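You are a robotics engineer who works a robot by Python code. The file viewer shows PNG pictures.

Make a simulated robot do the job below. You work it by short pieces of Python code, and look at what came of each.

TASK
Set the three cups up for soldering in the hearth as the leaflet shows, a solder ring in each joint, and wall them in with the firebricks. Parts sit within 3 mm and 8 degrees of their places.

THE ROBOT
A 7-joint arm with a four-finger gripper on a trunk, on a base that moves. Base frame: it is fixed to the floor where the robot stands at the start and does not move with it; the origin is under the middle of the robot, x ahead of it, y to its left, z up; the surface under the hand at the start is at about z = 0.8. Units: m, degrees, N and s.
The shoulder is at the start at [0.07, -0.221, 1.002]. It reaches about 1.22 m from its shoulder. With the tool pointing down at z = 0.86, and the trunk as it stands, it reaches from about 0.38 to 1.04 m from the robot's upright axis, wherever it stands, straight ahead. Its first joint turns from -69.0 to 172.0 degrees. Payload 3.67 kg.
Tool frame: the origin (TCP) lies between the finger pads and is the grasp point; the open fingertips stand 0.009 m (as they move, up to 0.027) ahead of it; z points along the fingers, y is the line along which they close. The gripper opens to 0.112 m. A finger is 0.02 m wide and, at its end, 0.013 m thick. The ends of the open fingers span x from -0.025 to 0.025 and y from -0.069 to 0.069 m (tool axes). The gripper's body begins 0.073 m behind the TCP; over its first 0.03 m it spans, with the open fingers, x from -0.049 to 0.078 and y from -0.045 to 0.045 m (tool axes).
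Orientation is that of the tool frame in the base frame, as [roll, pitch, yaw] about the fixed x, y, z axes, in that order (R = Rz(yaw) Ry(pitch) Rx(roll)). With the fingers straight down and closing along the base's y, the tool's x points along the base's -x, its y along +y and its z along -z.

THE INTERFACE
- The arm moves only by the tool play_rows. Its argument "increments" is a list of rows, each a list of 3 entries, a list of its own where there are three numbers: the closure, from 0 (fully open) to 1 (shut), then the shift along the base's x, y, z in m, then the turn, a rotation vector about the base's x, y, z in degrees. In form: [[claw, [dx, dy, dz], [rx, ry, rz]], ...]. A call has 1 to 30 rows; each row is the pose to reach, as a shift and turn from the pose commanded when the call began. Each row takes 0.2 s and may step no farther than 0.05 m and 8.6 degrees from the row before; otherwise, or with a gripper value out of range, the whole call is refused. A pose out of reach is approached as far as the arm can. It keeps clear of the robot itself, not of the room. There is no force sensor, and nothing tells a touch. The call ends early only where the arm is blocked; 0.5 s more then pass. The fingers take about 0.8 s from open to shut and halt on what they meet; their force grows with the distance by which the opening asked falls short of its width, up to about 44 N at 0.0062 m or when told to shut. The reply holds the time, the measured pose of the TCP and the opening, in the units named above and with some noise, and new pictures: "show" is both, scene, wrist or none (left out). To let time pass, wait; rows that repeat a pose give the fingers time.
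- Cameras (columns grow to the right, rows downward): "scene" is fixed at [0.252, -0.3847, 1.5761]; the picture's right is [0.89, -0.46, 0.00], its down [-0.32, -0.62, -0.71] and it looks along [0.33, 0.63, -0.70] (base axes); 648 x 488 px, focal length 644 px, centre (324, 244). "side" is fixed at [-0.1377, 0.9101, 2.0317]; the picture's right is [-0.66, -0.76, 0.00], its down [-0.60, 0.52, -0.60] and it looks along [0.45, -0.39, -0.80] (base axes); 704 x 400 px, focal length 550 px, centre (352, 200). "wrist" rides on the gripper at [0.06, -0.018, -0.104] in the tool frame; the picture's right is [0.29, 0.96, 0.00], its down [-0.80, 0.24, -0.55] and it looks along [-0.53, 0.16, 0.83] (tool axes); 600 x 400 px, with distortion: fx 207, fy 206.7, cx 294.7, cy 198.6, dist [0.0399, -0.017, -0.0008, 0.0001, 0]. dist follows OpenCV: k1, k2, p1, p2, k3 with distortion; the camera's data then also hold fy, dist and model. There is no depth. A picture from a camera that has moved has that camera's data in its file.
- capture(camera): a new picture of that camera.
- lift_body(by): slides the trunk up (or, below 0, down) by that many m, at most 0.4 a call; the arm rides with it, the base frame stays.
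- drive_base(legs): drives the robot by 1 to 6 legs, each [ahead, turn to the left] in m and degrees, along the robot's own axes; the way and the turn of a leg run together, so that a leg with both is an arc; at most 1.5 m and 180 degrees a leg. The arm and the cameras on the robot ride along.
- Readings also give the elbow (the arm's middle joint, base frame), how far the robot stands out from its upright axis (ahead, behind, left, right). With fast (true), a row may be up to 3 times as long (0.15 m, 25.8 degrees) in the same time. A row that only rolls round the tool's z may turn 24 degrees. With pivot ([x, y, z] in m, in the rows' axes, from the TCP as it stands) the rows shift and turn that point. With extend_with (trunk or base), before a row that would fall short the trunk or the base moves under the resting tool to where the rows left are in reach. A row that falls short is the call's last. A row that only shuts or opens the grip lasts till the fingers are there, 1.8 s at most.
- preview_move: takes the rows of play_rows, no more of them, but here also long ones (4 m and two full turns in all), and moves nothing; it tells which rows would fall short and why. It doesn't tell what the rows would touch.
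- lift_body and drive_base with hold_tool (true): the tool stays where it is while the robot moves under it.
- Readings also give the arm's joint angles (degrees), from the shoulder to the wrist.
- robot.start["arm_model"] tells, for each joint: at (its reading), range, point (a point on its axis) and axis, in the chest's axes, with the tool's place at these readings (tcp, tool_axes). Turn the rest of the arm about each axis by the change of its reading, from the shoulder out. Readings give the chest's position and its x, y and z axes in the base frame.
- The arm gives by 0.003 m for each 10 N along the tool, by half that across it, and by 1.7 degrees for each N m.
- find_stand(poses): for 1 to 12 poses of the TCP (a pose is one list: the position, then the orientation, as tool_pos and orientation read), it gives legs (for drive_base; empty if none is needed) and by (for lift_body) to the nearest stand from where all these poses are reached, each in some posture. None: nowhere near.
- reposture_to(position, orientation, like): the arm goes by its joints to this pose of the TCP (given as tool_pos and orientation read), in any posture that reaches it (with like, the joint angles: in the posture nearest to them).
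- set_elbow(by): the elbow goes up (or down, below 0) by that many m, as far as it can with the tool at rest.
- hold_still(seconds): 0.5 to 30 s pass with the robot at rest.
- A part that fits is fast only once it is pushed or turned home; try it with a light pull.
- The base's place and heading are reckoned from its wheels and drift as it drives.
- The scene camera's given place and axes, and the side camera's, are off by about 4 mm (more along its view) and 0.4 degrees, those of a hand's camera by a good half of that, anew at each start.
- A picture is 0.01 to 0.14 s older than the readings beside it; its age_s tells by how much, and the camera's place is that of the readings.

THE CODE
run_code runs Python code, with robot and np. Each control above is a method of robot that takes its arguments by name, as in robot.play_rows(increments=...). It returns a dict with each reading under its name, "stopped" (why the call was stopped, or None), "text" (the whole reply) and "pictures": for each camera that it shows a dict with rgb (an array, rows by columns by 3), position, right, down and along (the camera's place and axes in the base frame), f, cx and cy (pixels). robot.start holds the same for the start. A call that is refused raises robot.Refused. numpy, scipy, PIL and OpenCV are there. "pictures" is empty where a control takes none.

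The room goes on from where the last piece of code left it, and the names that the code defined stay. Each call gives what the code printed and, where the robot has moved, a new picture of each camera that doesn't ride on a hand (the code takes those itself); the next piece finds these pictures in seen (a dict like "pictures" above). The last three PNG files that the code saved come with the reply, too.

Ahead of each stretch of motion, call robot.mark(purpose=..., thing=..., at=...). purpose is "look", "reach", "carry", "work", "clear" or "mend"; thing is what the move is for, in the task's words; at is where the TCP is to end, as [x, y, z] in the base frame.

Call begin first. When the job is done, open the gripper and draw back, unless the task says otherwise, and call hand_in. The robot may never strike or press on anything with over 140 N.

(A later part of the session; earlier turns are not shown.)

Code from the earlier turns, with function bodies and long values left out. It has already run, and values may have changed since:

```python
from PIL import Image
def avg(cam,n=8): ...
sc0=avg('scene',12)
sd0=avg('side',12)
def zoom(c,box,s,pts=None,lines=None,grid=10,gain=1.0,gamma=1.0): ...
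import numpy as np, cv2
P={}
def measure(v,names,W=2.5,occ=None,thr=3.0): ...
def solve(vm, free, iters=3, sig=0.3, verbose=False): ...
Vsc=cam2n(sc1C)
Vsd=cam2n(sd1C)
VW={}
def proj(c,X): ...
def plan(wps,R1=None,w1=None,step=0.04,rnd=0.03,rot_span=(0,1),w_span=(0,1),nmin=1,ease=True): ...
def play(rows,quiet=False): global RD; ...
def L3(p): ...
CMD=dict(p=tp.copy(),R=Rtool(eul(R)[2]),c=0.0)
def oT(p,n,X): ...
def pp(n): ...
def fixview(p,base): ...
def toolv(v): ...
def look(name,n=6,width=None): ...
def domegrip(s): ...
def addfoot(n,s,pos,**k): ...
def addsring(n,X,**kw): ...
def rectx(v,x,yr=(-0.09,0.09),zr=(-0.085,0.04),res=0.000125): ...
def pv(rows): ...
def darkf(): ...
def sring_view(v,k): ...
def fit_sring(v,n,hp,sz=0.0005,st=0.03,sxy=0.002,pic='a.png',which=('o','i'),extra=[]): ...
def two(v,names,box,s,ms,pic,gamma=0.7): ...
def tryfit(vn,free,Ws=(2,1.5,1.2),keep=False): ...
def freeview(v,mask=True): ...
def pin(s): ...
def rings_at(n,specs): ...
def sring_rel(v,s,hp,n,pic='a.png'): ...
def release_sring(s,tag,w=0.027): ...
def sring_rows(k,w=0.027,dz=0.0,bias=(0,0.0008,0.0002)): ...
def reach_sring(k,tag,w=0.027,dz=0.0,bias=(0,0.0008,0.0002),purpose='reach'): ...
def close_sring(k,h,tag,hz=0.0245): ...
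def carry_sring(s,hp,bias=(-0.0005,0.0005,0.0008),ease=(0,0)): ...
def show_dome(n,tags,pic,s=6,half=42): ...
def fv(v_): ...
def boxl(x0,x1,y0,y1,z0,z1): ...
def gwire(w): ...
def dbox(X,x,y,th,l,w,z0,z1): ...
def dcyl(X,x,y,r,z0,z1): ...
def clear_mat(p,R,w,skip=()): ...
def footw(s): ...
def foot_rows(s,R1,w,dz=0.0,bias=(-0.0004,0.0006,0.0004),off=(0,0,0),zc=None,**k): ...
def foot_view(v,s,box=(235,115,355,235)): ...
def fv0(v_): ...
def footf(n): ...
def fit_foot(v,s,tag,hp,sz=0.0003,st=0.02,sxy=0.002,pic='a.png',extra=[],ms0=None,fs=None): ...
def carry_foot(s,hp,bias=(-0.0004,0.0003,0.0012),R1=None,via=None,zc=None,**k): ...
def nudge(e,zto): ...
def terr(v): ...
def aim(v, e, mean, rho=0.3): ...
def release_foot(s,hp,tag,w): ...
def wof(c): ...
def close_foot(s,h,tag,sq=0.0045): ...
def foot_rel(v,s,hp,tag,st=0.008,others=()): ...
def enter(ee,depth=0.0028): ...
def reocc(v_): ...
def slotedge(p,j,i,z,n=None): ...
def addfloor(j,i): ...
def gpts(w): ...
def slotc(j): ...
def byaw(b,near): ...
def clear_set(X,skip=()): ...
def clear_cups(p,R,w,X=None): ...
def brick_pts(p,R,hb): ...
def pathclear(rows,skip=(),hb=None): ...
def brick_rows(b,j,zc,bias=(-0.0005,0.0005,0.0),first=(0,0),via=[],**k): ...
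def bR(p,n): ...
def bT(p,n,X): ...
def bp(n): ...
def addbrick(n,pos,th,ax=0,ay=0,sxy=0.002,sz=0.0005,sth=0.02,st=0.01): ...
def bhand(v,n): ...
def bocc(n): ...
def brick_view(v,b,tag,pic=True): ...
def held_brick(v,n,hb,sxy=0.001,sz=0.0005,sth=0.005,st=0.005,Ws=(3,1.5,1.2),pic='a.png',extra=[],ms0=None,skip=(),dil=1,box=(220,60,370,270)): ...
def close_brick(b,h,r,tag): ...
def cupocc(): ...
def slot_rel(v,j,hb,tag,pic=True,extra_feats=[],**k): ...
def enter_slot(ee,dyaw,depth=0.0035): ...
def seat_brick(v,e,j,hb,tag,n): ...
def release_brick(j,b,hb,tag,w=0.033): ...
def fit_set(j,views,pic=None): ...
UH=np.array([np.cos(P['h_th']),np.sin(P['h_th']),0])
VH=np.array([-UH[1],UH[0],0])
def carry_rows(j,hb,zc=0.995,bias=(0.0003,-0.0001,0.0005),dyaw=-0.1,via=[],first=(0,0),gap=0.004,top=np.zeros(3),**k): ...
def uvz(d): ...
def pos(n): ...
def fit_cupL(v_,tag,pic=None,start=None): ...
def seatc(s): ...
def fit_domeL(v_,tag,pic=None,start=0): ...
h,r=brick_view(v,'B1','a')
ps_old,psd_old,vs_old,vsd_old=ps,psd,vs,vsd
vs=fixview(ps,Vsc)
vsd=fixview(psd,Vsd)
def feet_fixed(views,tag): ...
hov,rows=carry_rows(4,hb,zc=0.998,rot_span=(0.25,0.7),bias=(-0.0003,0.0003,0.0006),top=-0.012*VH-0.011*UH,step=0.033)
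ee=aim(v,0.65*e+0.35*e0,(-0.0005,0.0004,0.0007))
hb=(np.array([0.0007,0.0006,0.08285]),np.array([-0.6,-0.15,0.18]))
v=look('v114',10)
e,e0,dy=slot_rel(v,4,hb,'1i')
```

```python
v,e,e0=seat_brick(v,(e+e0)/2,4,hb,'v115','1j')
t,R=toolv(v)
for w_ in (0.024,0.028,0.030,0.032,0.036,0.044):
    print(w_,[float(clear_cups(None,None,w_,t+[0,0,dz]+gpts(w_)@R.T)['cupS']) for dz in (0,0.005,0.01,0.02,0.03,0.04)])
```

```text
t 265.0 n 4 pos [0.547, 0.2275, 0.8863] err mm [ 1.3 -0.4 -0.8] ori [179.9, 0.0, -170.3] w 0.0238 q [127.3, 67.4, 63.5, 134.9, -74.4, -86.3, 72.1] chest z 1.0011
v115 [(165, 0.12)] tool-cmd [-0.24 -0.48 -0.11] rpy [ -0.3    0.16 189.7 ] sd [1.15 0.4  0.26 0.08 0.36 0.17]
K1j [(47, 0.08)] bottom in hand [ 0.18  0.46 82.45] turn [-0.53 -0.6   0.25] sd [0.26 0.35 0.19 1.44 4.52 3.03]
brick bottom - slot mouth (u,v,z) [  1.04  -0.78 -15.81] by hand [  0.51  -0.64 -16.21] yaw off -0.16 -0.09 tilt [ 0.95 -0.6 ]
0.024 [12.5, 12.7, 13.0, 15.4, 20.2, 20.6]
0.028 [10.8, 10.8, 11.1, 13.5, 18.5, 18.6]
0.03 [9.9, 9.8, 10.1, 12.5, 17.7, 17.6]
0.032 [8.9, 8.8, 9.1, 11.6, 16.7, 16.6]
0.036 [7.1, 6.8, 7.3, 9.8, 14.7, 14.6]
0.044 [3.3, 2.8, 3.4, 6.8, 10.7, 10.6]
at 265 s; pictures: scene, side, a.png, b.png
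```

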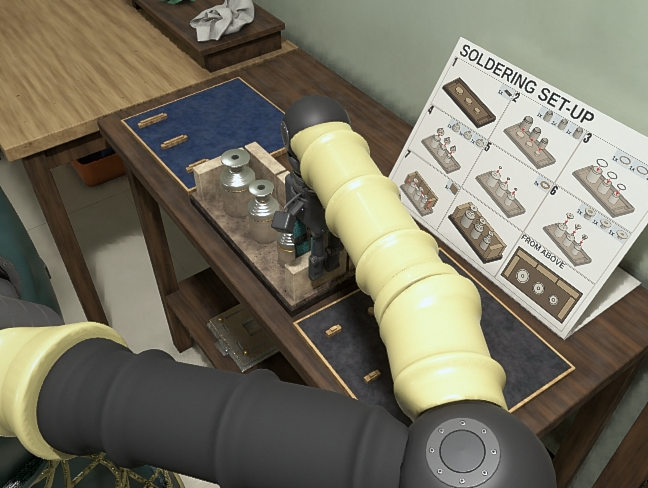

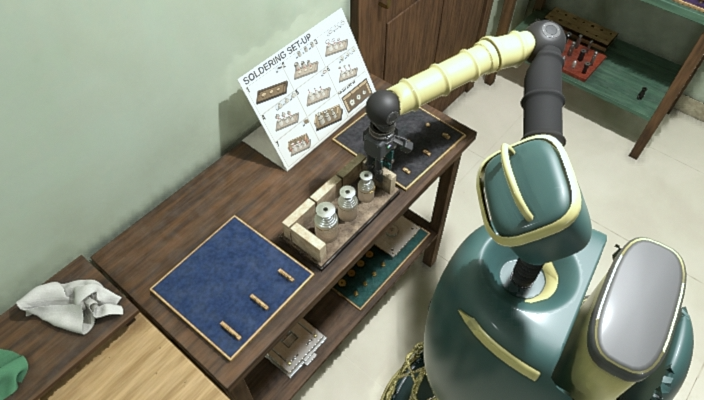

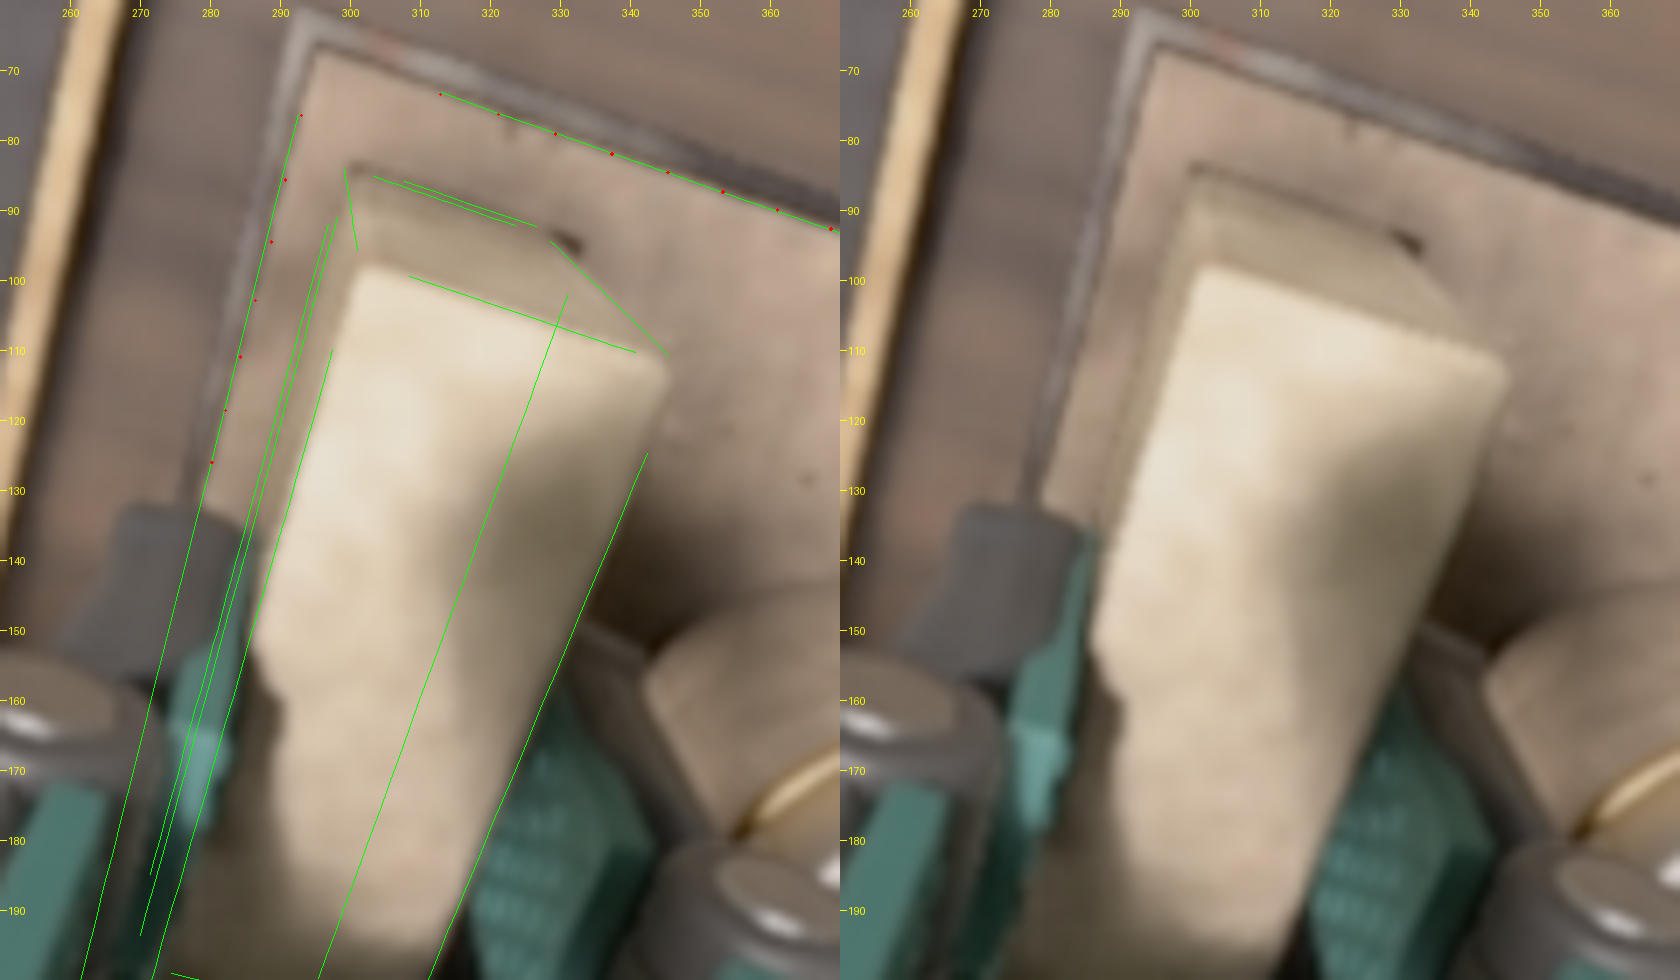

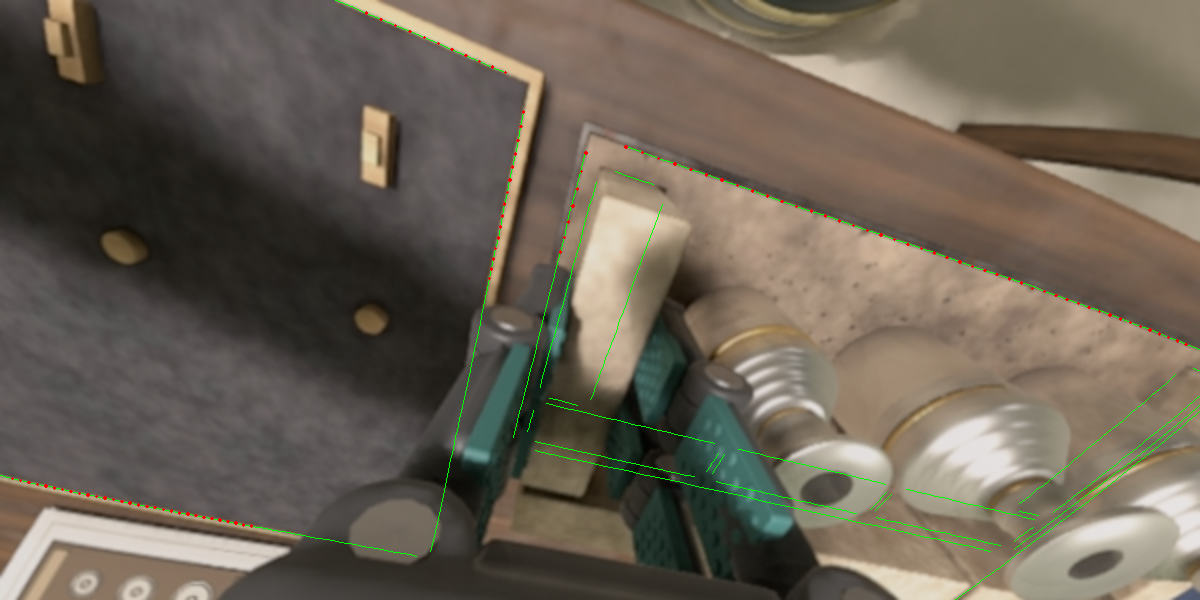

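```python
v=release_brick(4,'B1',hb,'v116',w=0.031)
a=zoom(VW['v115'],(320,130,600,310),3,gamma=0.8); b=zoom(VW['v116'],(320,130,600,310),3,gamma=0.8)
im=Image.new('RGB',(a.width*2,a.height)); im.paste(a,(0,0)); im.paste(b,(a.width,0)); im.save('b.png')
```

```text
t 265.7 n 1 pos [0.5472, 0.2267, 0.886] err mm [ 1.5 -1.2 -1.1] ori [179.7, -0.1, -170.2] w 0.0304 q [127.3, 67.6, 63.5, 134.9, -74.4, -86.3, 72.0] chest z 1.0011
v116 [(165, 0.11)] tool-cmd [-0.42 -0.7   0.04] rpy [ -0.32   0.15 189.72] sd [1.15 0.4  0.26 0.08 0.36 0.17]
S4 [(69, 0.11)] top - slot mouth [-0.02 -0.43 58.36] yaw off -0.16 tilt [-0.12 -0.83]
at 266 s; pictures: scene, side, a.png, b.png
```

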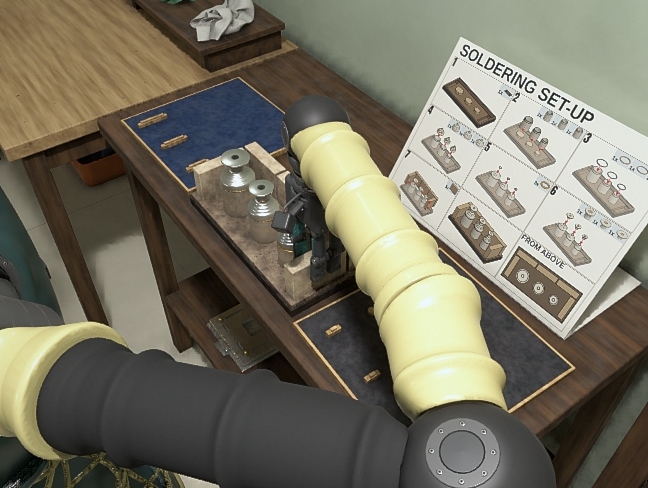

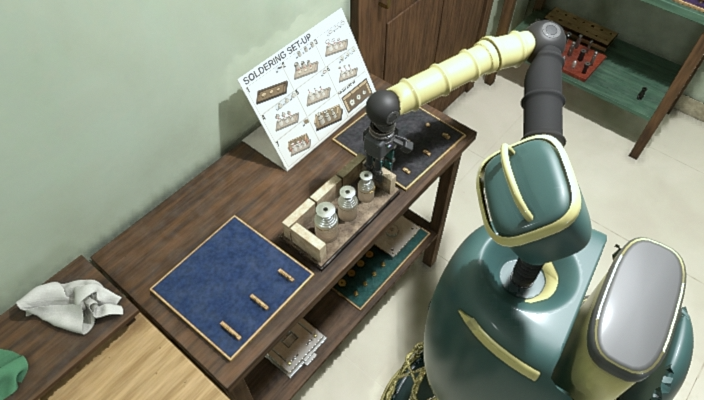

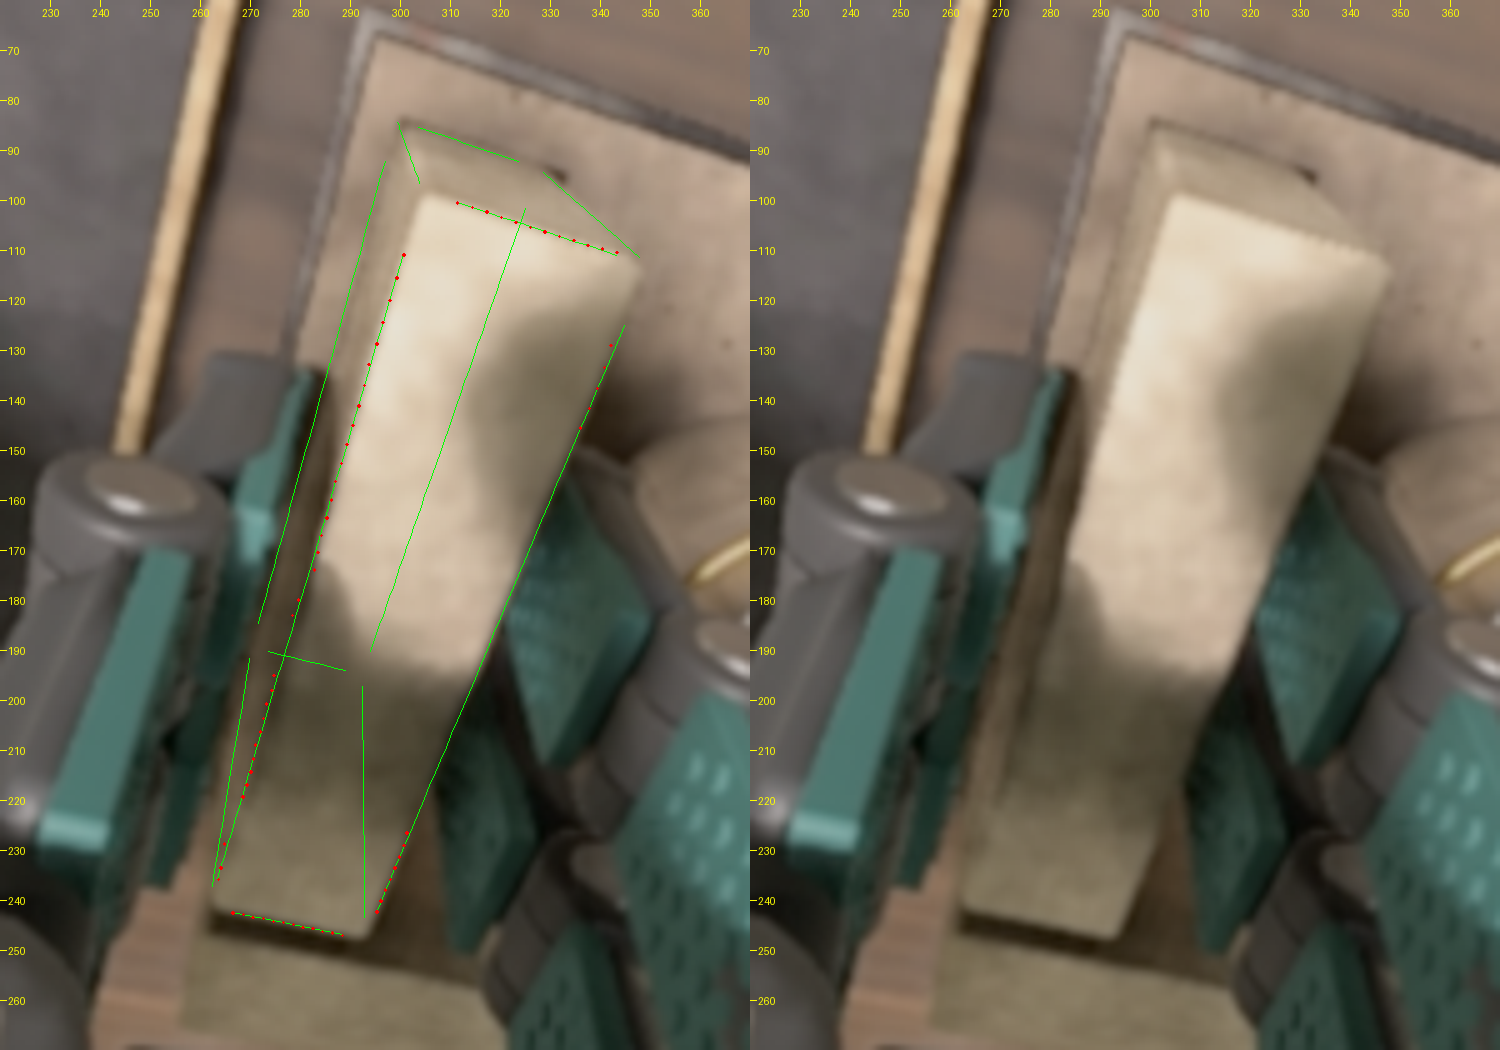

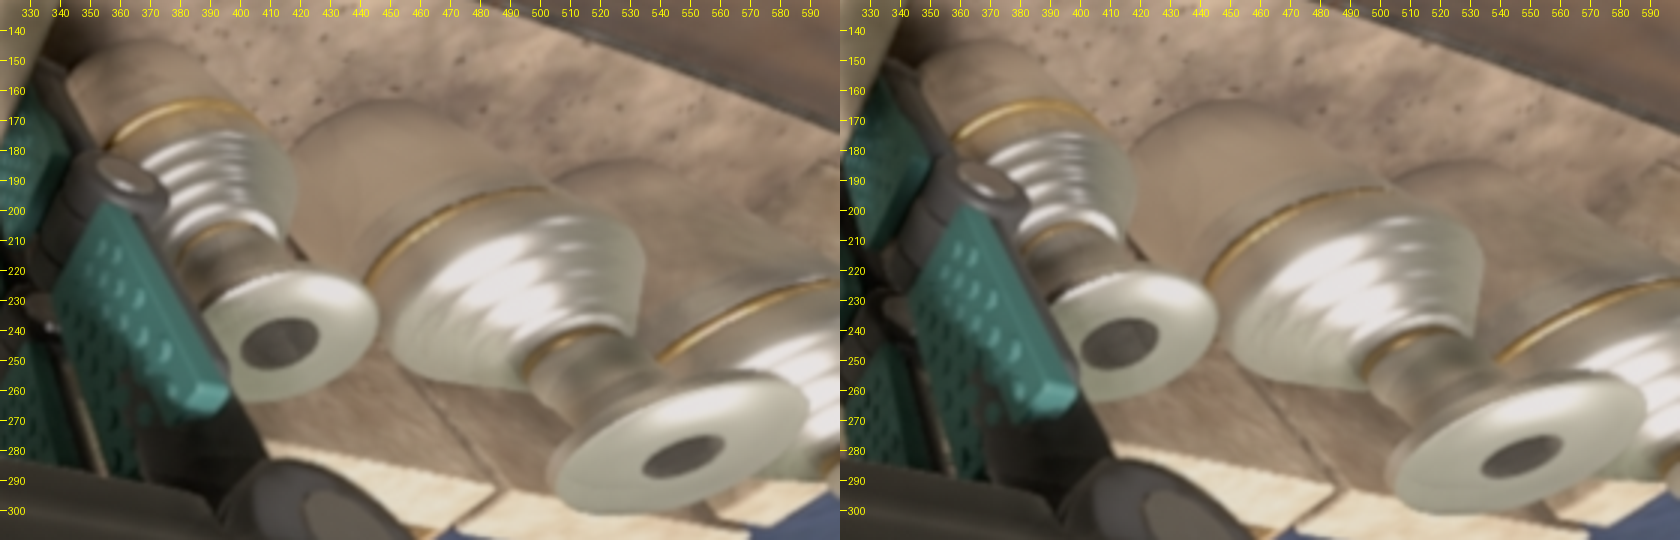

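```python
p0=CMD['p'].copy()
for end in ([0.60,0.09,1.03],[0.58,0.06,1.03],[0.56,0.12,1.03]):
    print(end,proj(vs,np.array([end,np.array(end)+[0,0,0.2]])).round(0).tolist())
end=np.array([0.59,0.08,1.03])
rows=plan([p0+[0,0,0.075]+0.001*VH,end],CMD['R'],None,step=0.035,rnd=0.025)
c0=CMD['c']; rows=[(c0 if (p_-p0)@VH>-0.03 else 0.0,p_,R_) for c_,p_,R_ in rows]
print(pv(rows),pathclear(rows)); print(np.round(np.array([np.r_[wof(r[0]),uvz(r[1]-p0)] for r in rows]),3))
```

```text
[0.6, 0.09, 1.03] [[404.0, 231.0], [422.0, 87.0]]
[0.58, 0.06, 1.03] [[403.0, 252.0], [421.0, 107.0]]
[0.56, 0.12, 1.03] [[364.0, 226.0], [372.0, 82.0]]
every row is in reach {'cupS': (8.7, 0), 'set2': (27.9, 0), 'set4': (1.5, 0)}
[[   0.031    0.       0.076    5.693]
 [   0.031    0.       0.304   22.774]
 [   0.031    0.006    0.63    51.241]
 [   0.031    1.825  -13.844   80.58 ]
 [   0.112    5.601  -44.512   95.046]
 [   0.112    9.424  -75.581  108.73 ]
 [   0.112   13.247 -106.65   122.415]
 [   0.112   16.434 -132.541  133.818]
 [   0.112   18.345 -148.075  140.661]
 [   0.112   18.982 -153.253  142.941]]
at 266 s; pictures: scene, side
```

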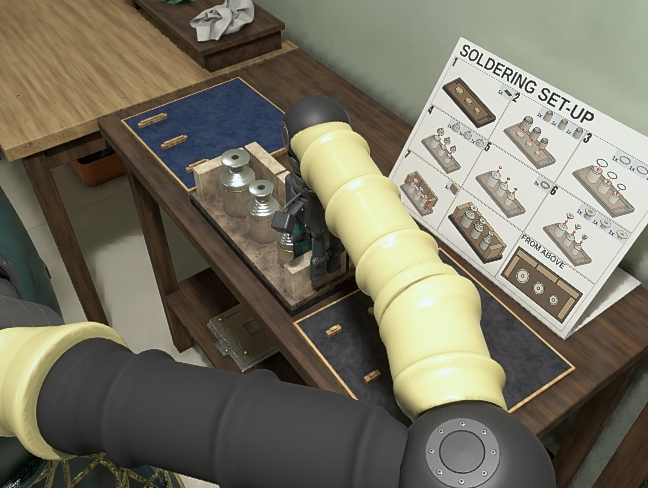

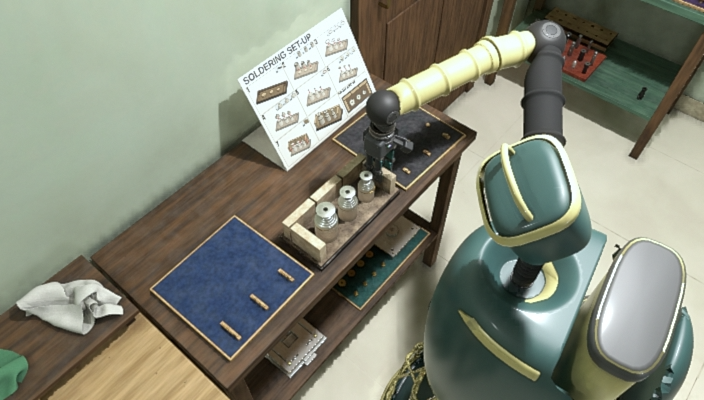

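```python
end=np.array([0.63,0.05,1.02])
rows=plan([p0+[0,0,0.075]+0.001*VH,end],CMD['R'],None,step=0.035,rnd=0.025)
rows=[(c0 if (p_-p0)@VH>-0.03 else 0.0,p_,R_) for c_,p_,R_ in rows]
print(len(rows),pv(rows),pathclear(rows))
robot.mark(purpose='clear',thing='firebrick',at=L3(end))
play(rows)
ps=avg('scene',30); vs=fixview(ps,Vsc); psd=avg('side',30); vsd=fixview(psd,Vsd)
for j in range(5): fit_set(j,[vs,vsd])
feet_fixed([vs,vsd],'end')
v=look('v117',12)
zoom(ps,(180,130,390,320),6,gamma=0.8).save('a.png'); zoom(psd,(275,140,410,275),8,gamma=0.8).save('b.png'); zoom(v,(0,0,600,400),2,gamma=0.8,grid=0).save('c.png')
```

```text
12 every row is in reach {'cupS': (8.8, 0), 'set2': (27.9, 0), 'set4': (1.5, 0)}
t 268.7 n 12 pos [0.6302, 0.0505, 1.0171] err mm [ 0.2  0.5 -2.9] ori [-179.9, 0.0, -170.1] w 0.1114 q [138.4, 80.7, 66.8, 118.7, -71.3, -107.9, 47.7] chest z 1.0032
S0 [(109, 0.07), (120, 0.08)] middle - its place (u,v,z) mm [-0.85  0.01 -0.05] yaw 0.41 tilt [0.11 0.31]
S1 [(127, 0.1), (116, 0.08)] middle - its place (u,v,z) mm [ 0.19 -0.32 -0.28] yaw -0.24 tilt [ 0.08 -0.8 ]
S2 [(148, 0.12), (114, 0.09)] middle - its place (u,v,z) mm [-0.59 -1.09  0.  ] yaw -0.61 tilt [-0.38 -0.11]
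S3 [(76, 0.11), (147, 0.12)] middle - its place (u,v,z) mm [-0.25 -0.87  0.06] yaw 0.17 tilt [-0.53 -0.68]
S4 [(149, 0.1), (142, 0.16)] middle - its place (u,v,z) mm [-0.75 -0.3  -0.47] yaw 0.33 tilt [0.63 0.37]
end L [(72, 0.1), (72, 0.2)] top - seat [  0.89  -1.73 107.65] lean [0.37 0.29]
end M [(69, 0.11), (72, 0.15)] top - seat [-0.53  1.01 99.25] lean [0.37 0.53]
end S [(72, 0.11), (72, 0.12)] top - seat [ 1.22  0.01 91.41] lean [0.41 0.45]
at 269 s; pictures: scene, side, a.png, b.png, c.png
```

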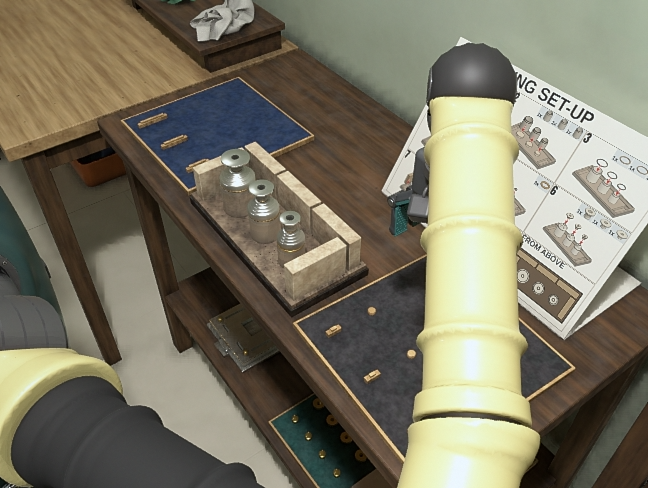

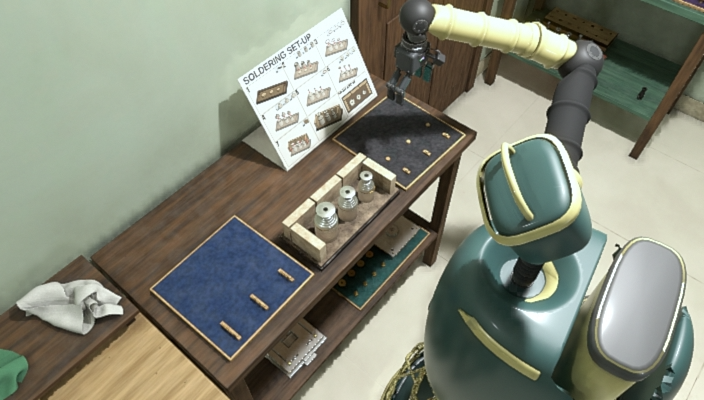

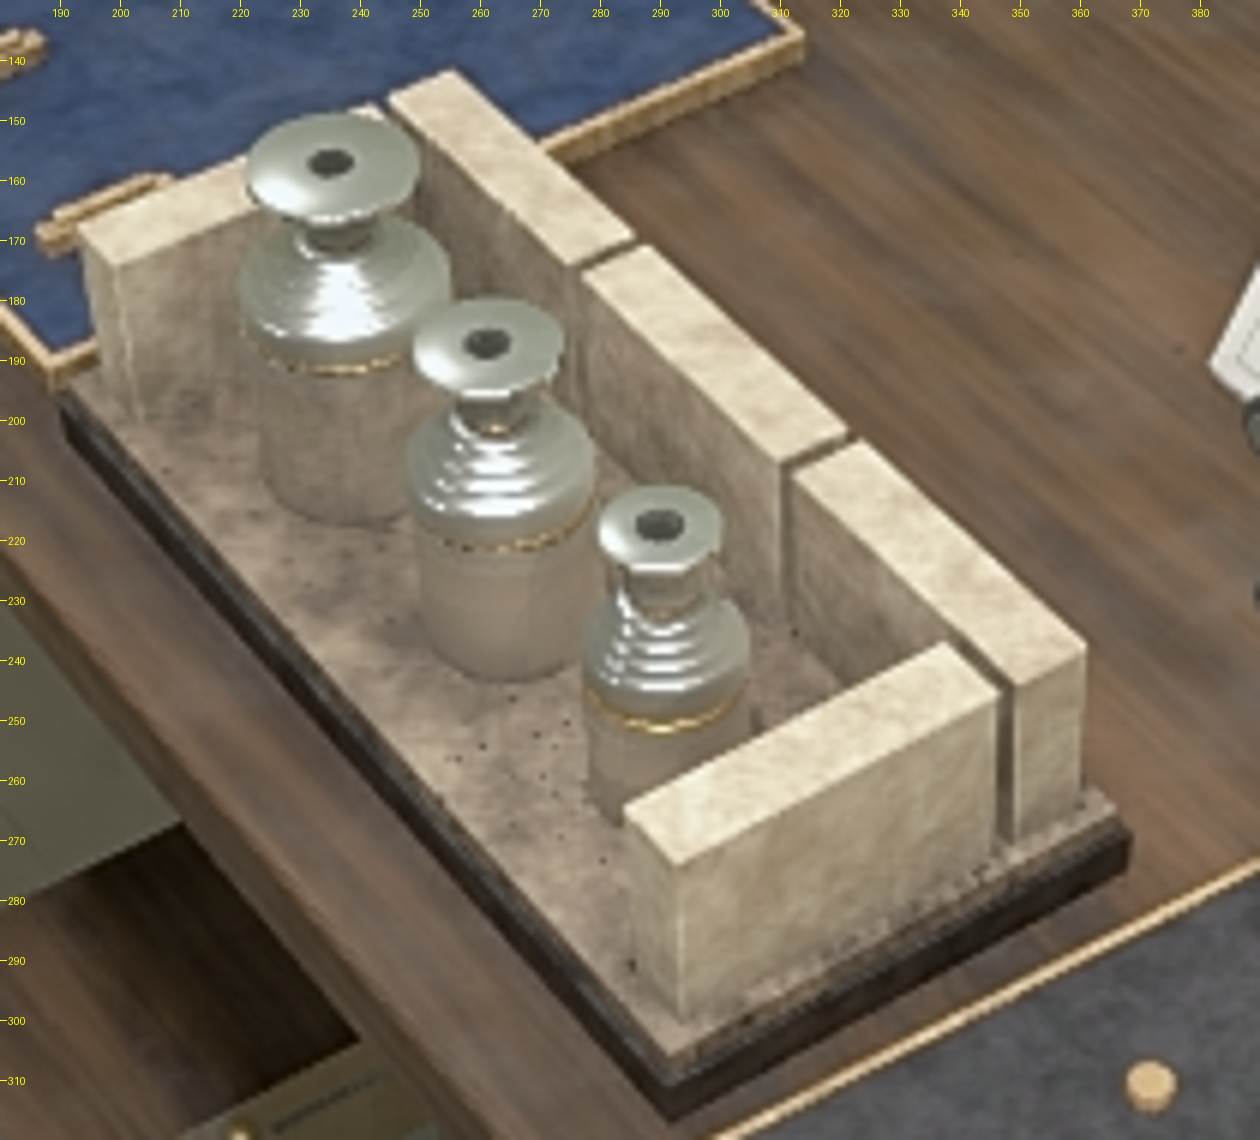

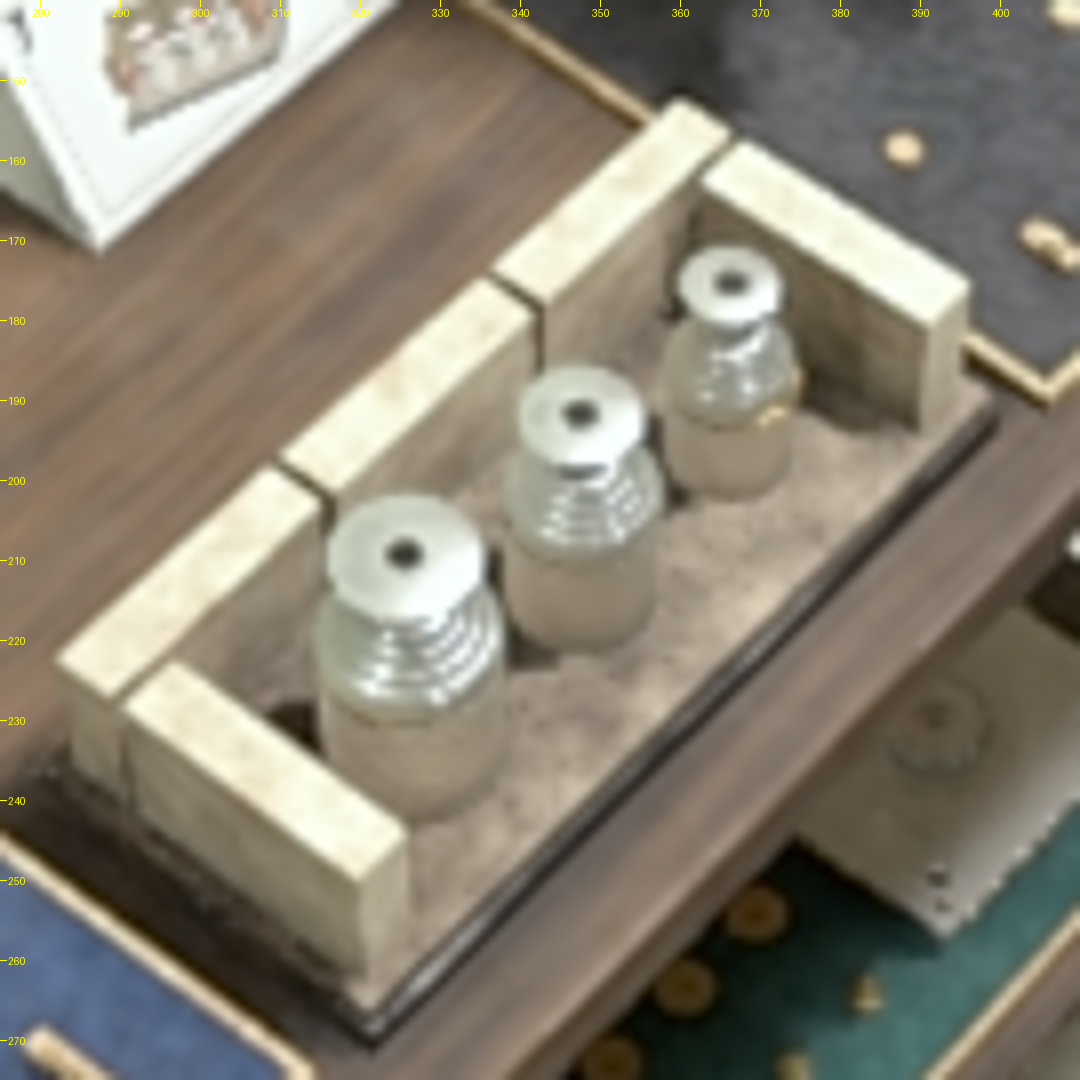

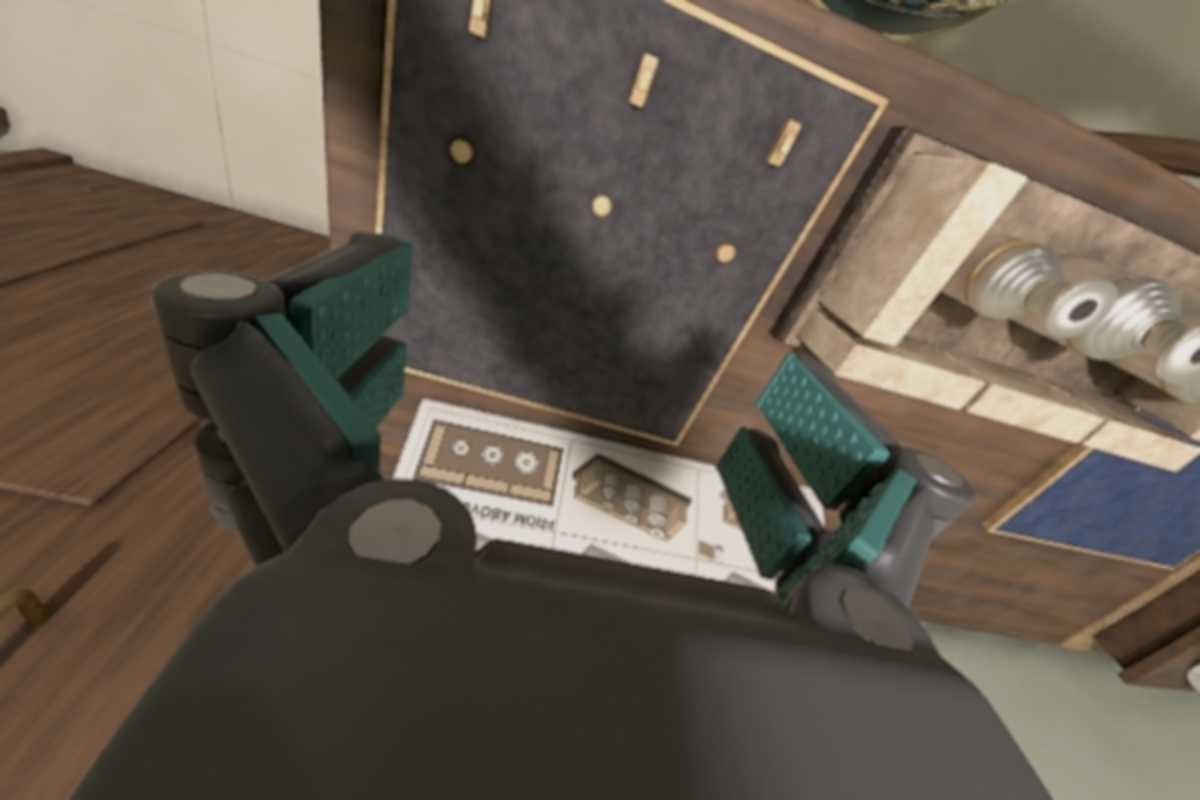

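```python
def pair(A,B,name,s=1):
    a=np.clip(A['rgb'],0,255).astype('uint8'); b=np.clip(B['rgb'],0,255).astype('uint8'); d=np.clip(np.abs(a.astype(float)-b)*4,0,255).astype('uint8')
    Image.fromarray(np.hstack([a,b,d])).save(name)
pair(sc0,ps,'a.png'); pair(sd0,psd,'b.png')
zoom(sc0,(380,35,648,345),4,grid=0).save('c.png')
```

```text
at 269 s; pictures: a.png, c.png
```

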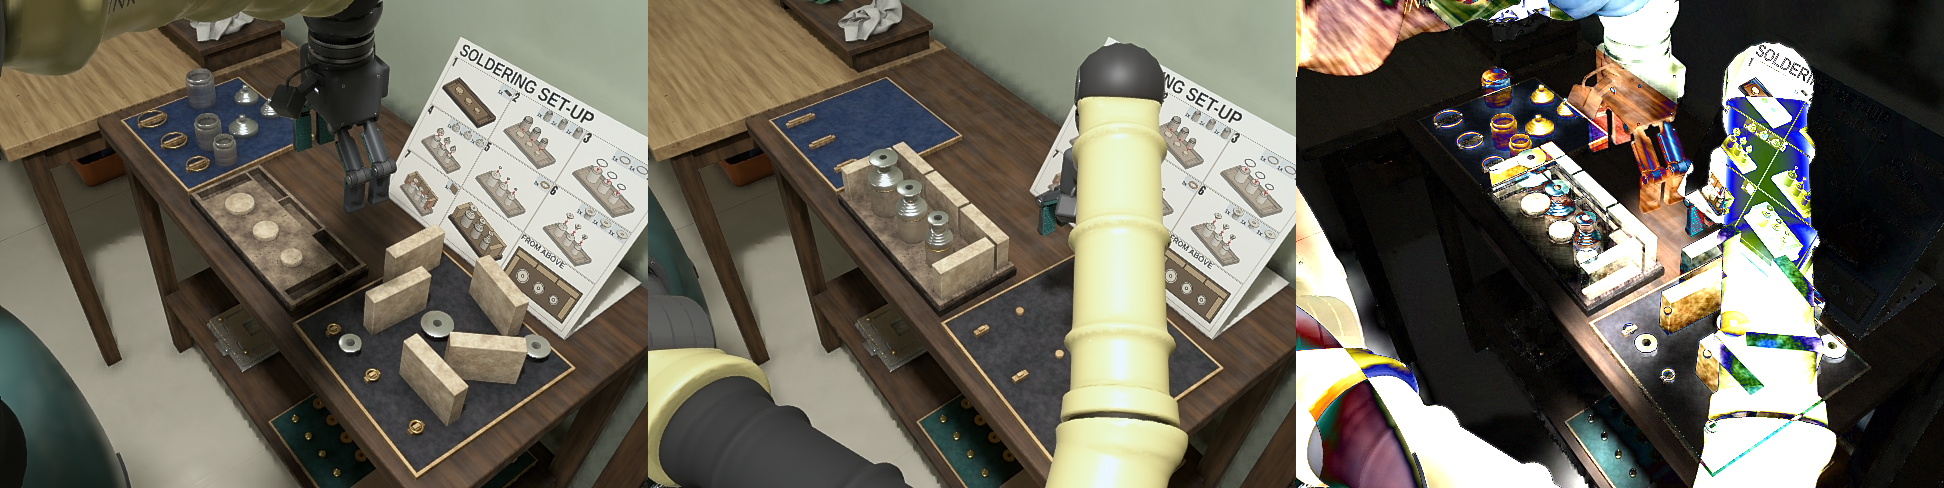

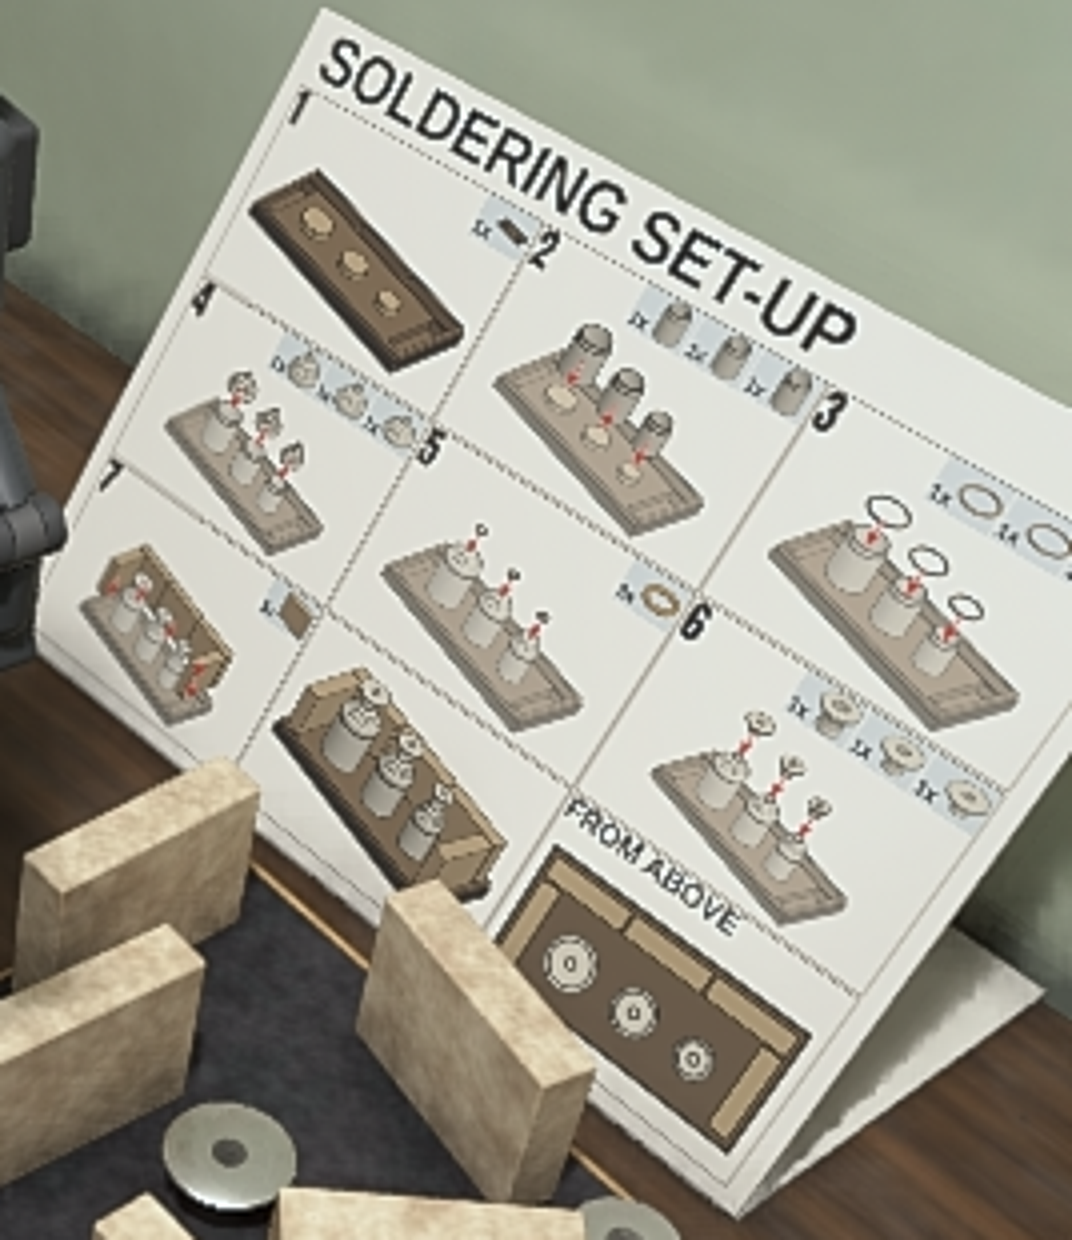

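Request:
hand_in()

```text
Handed in.
```

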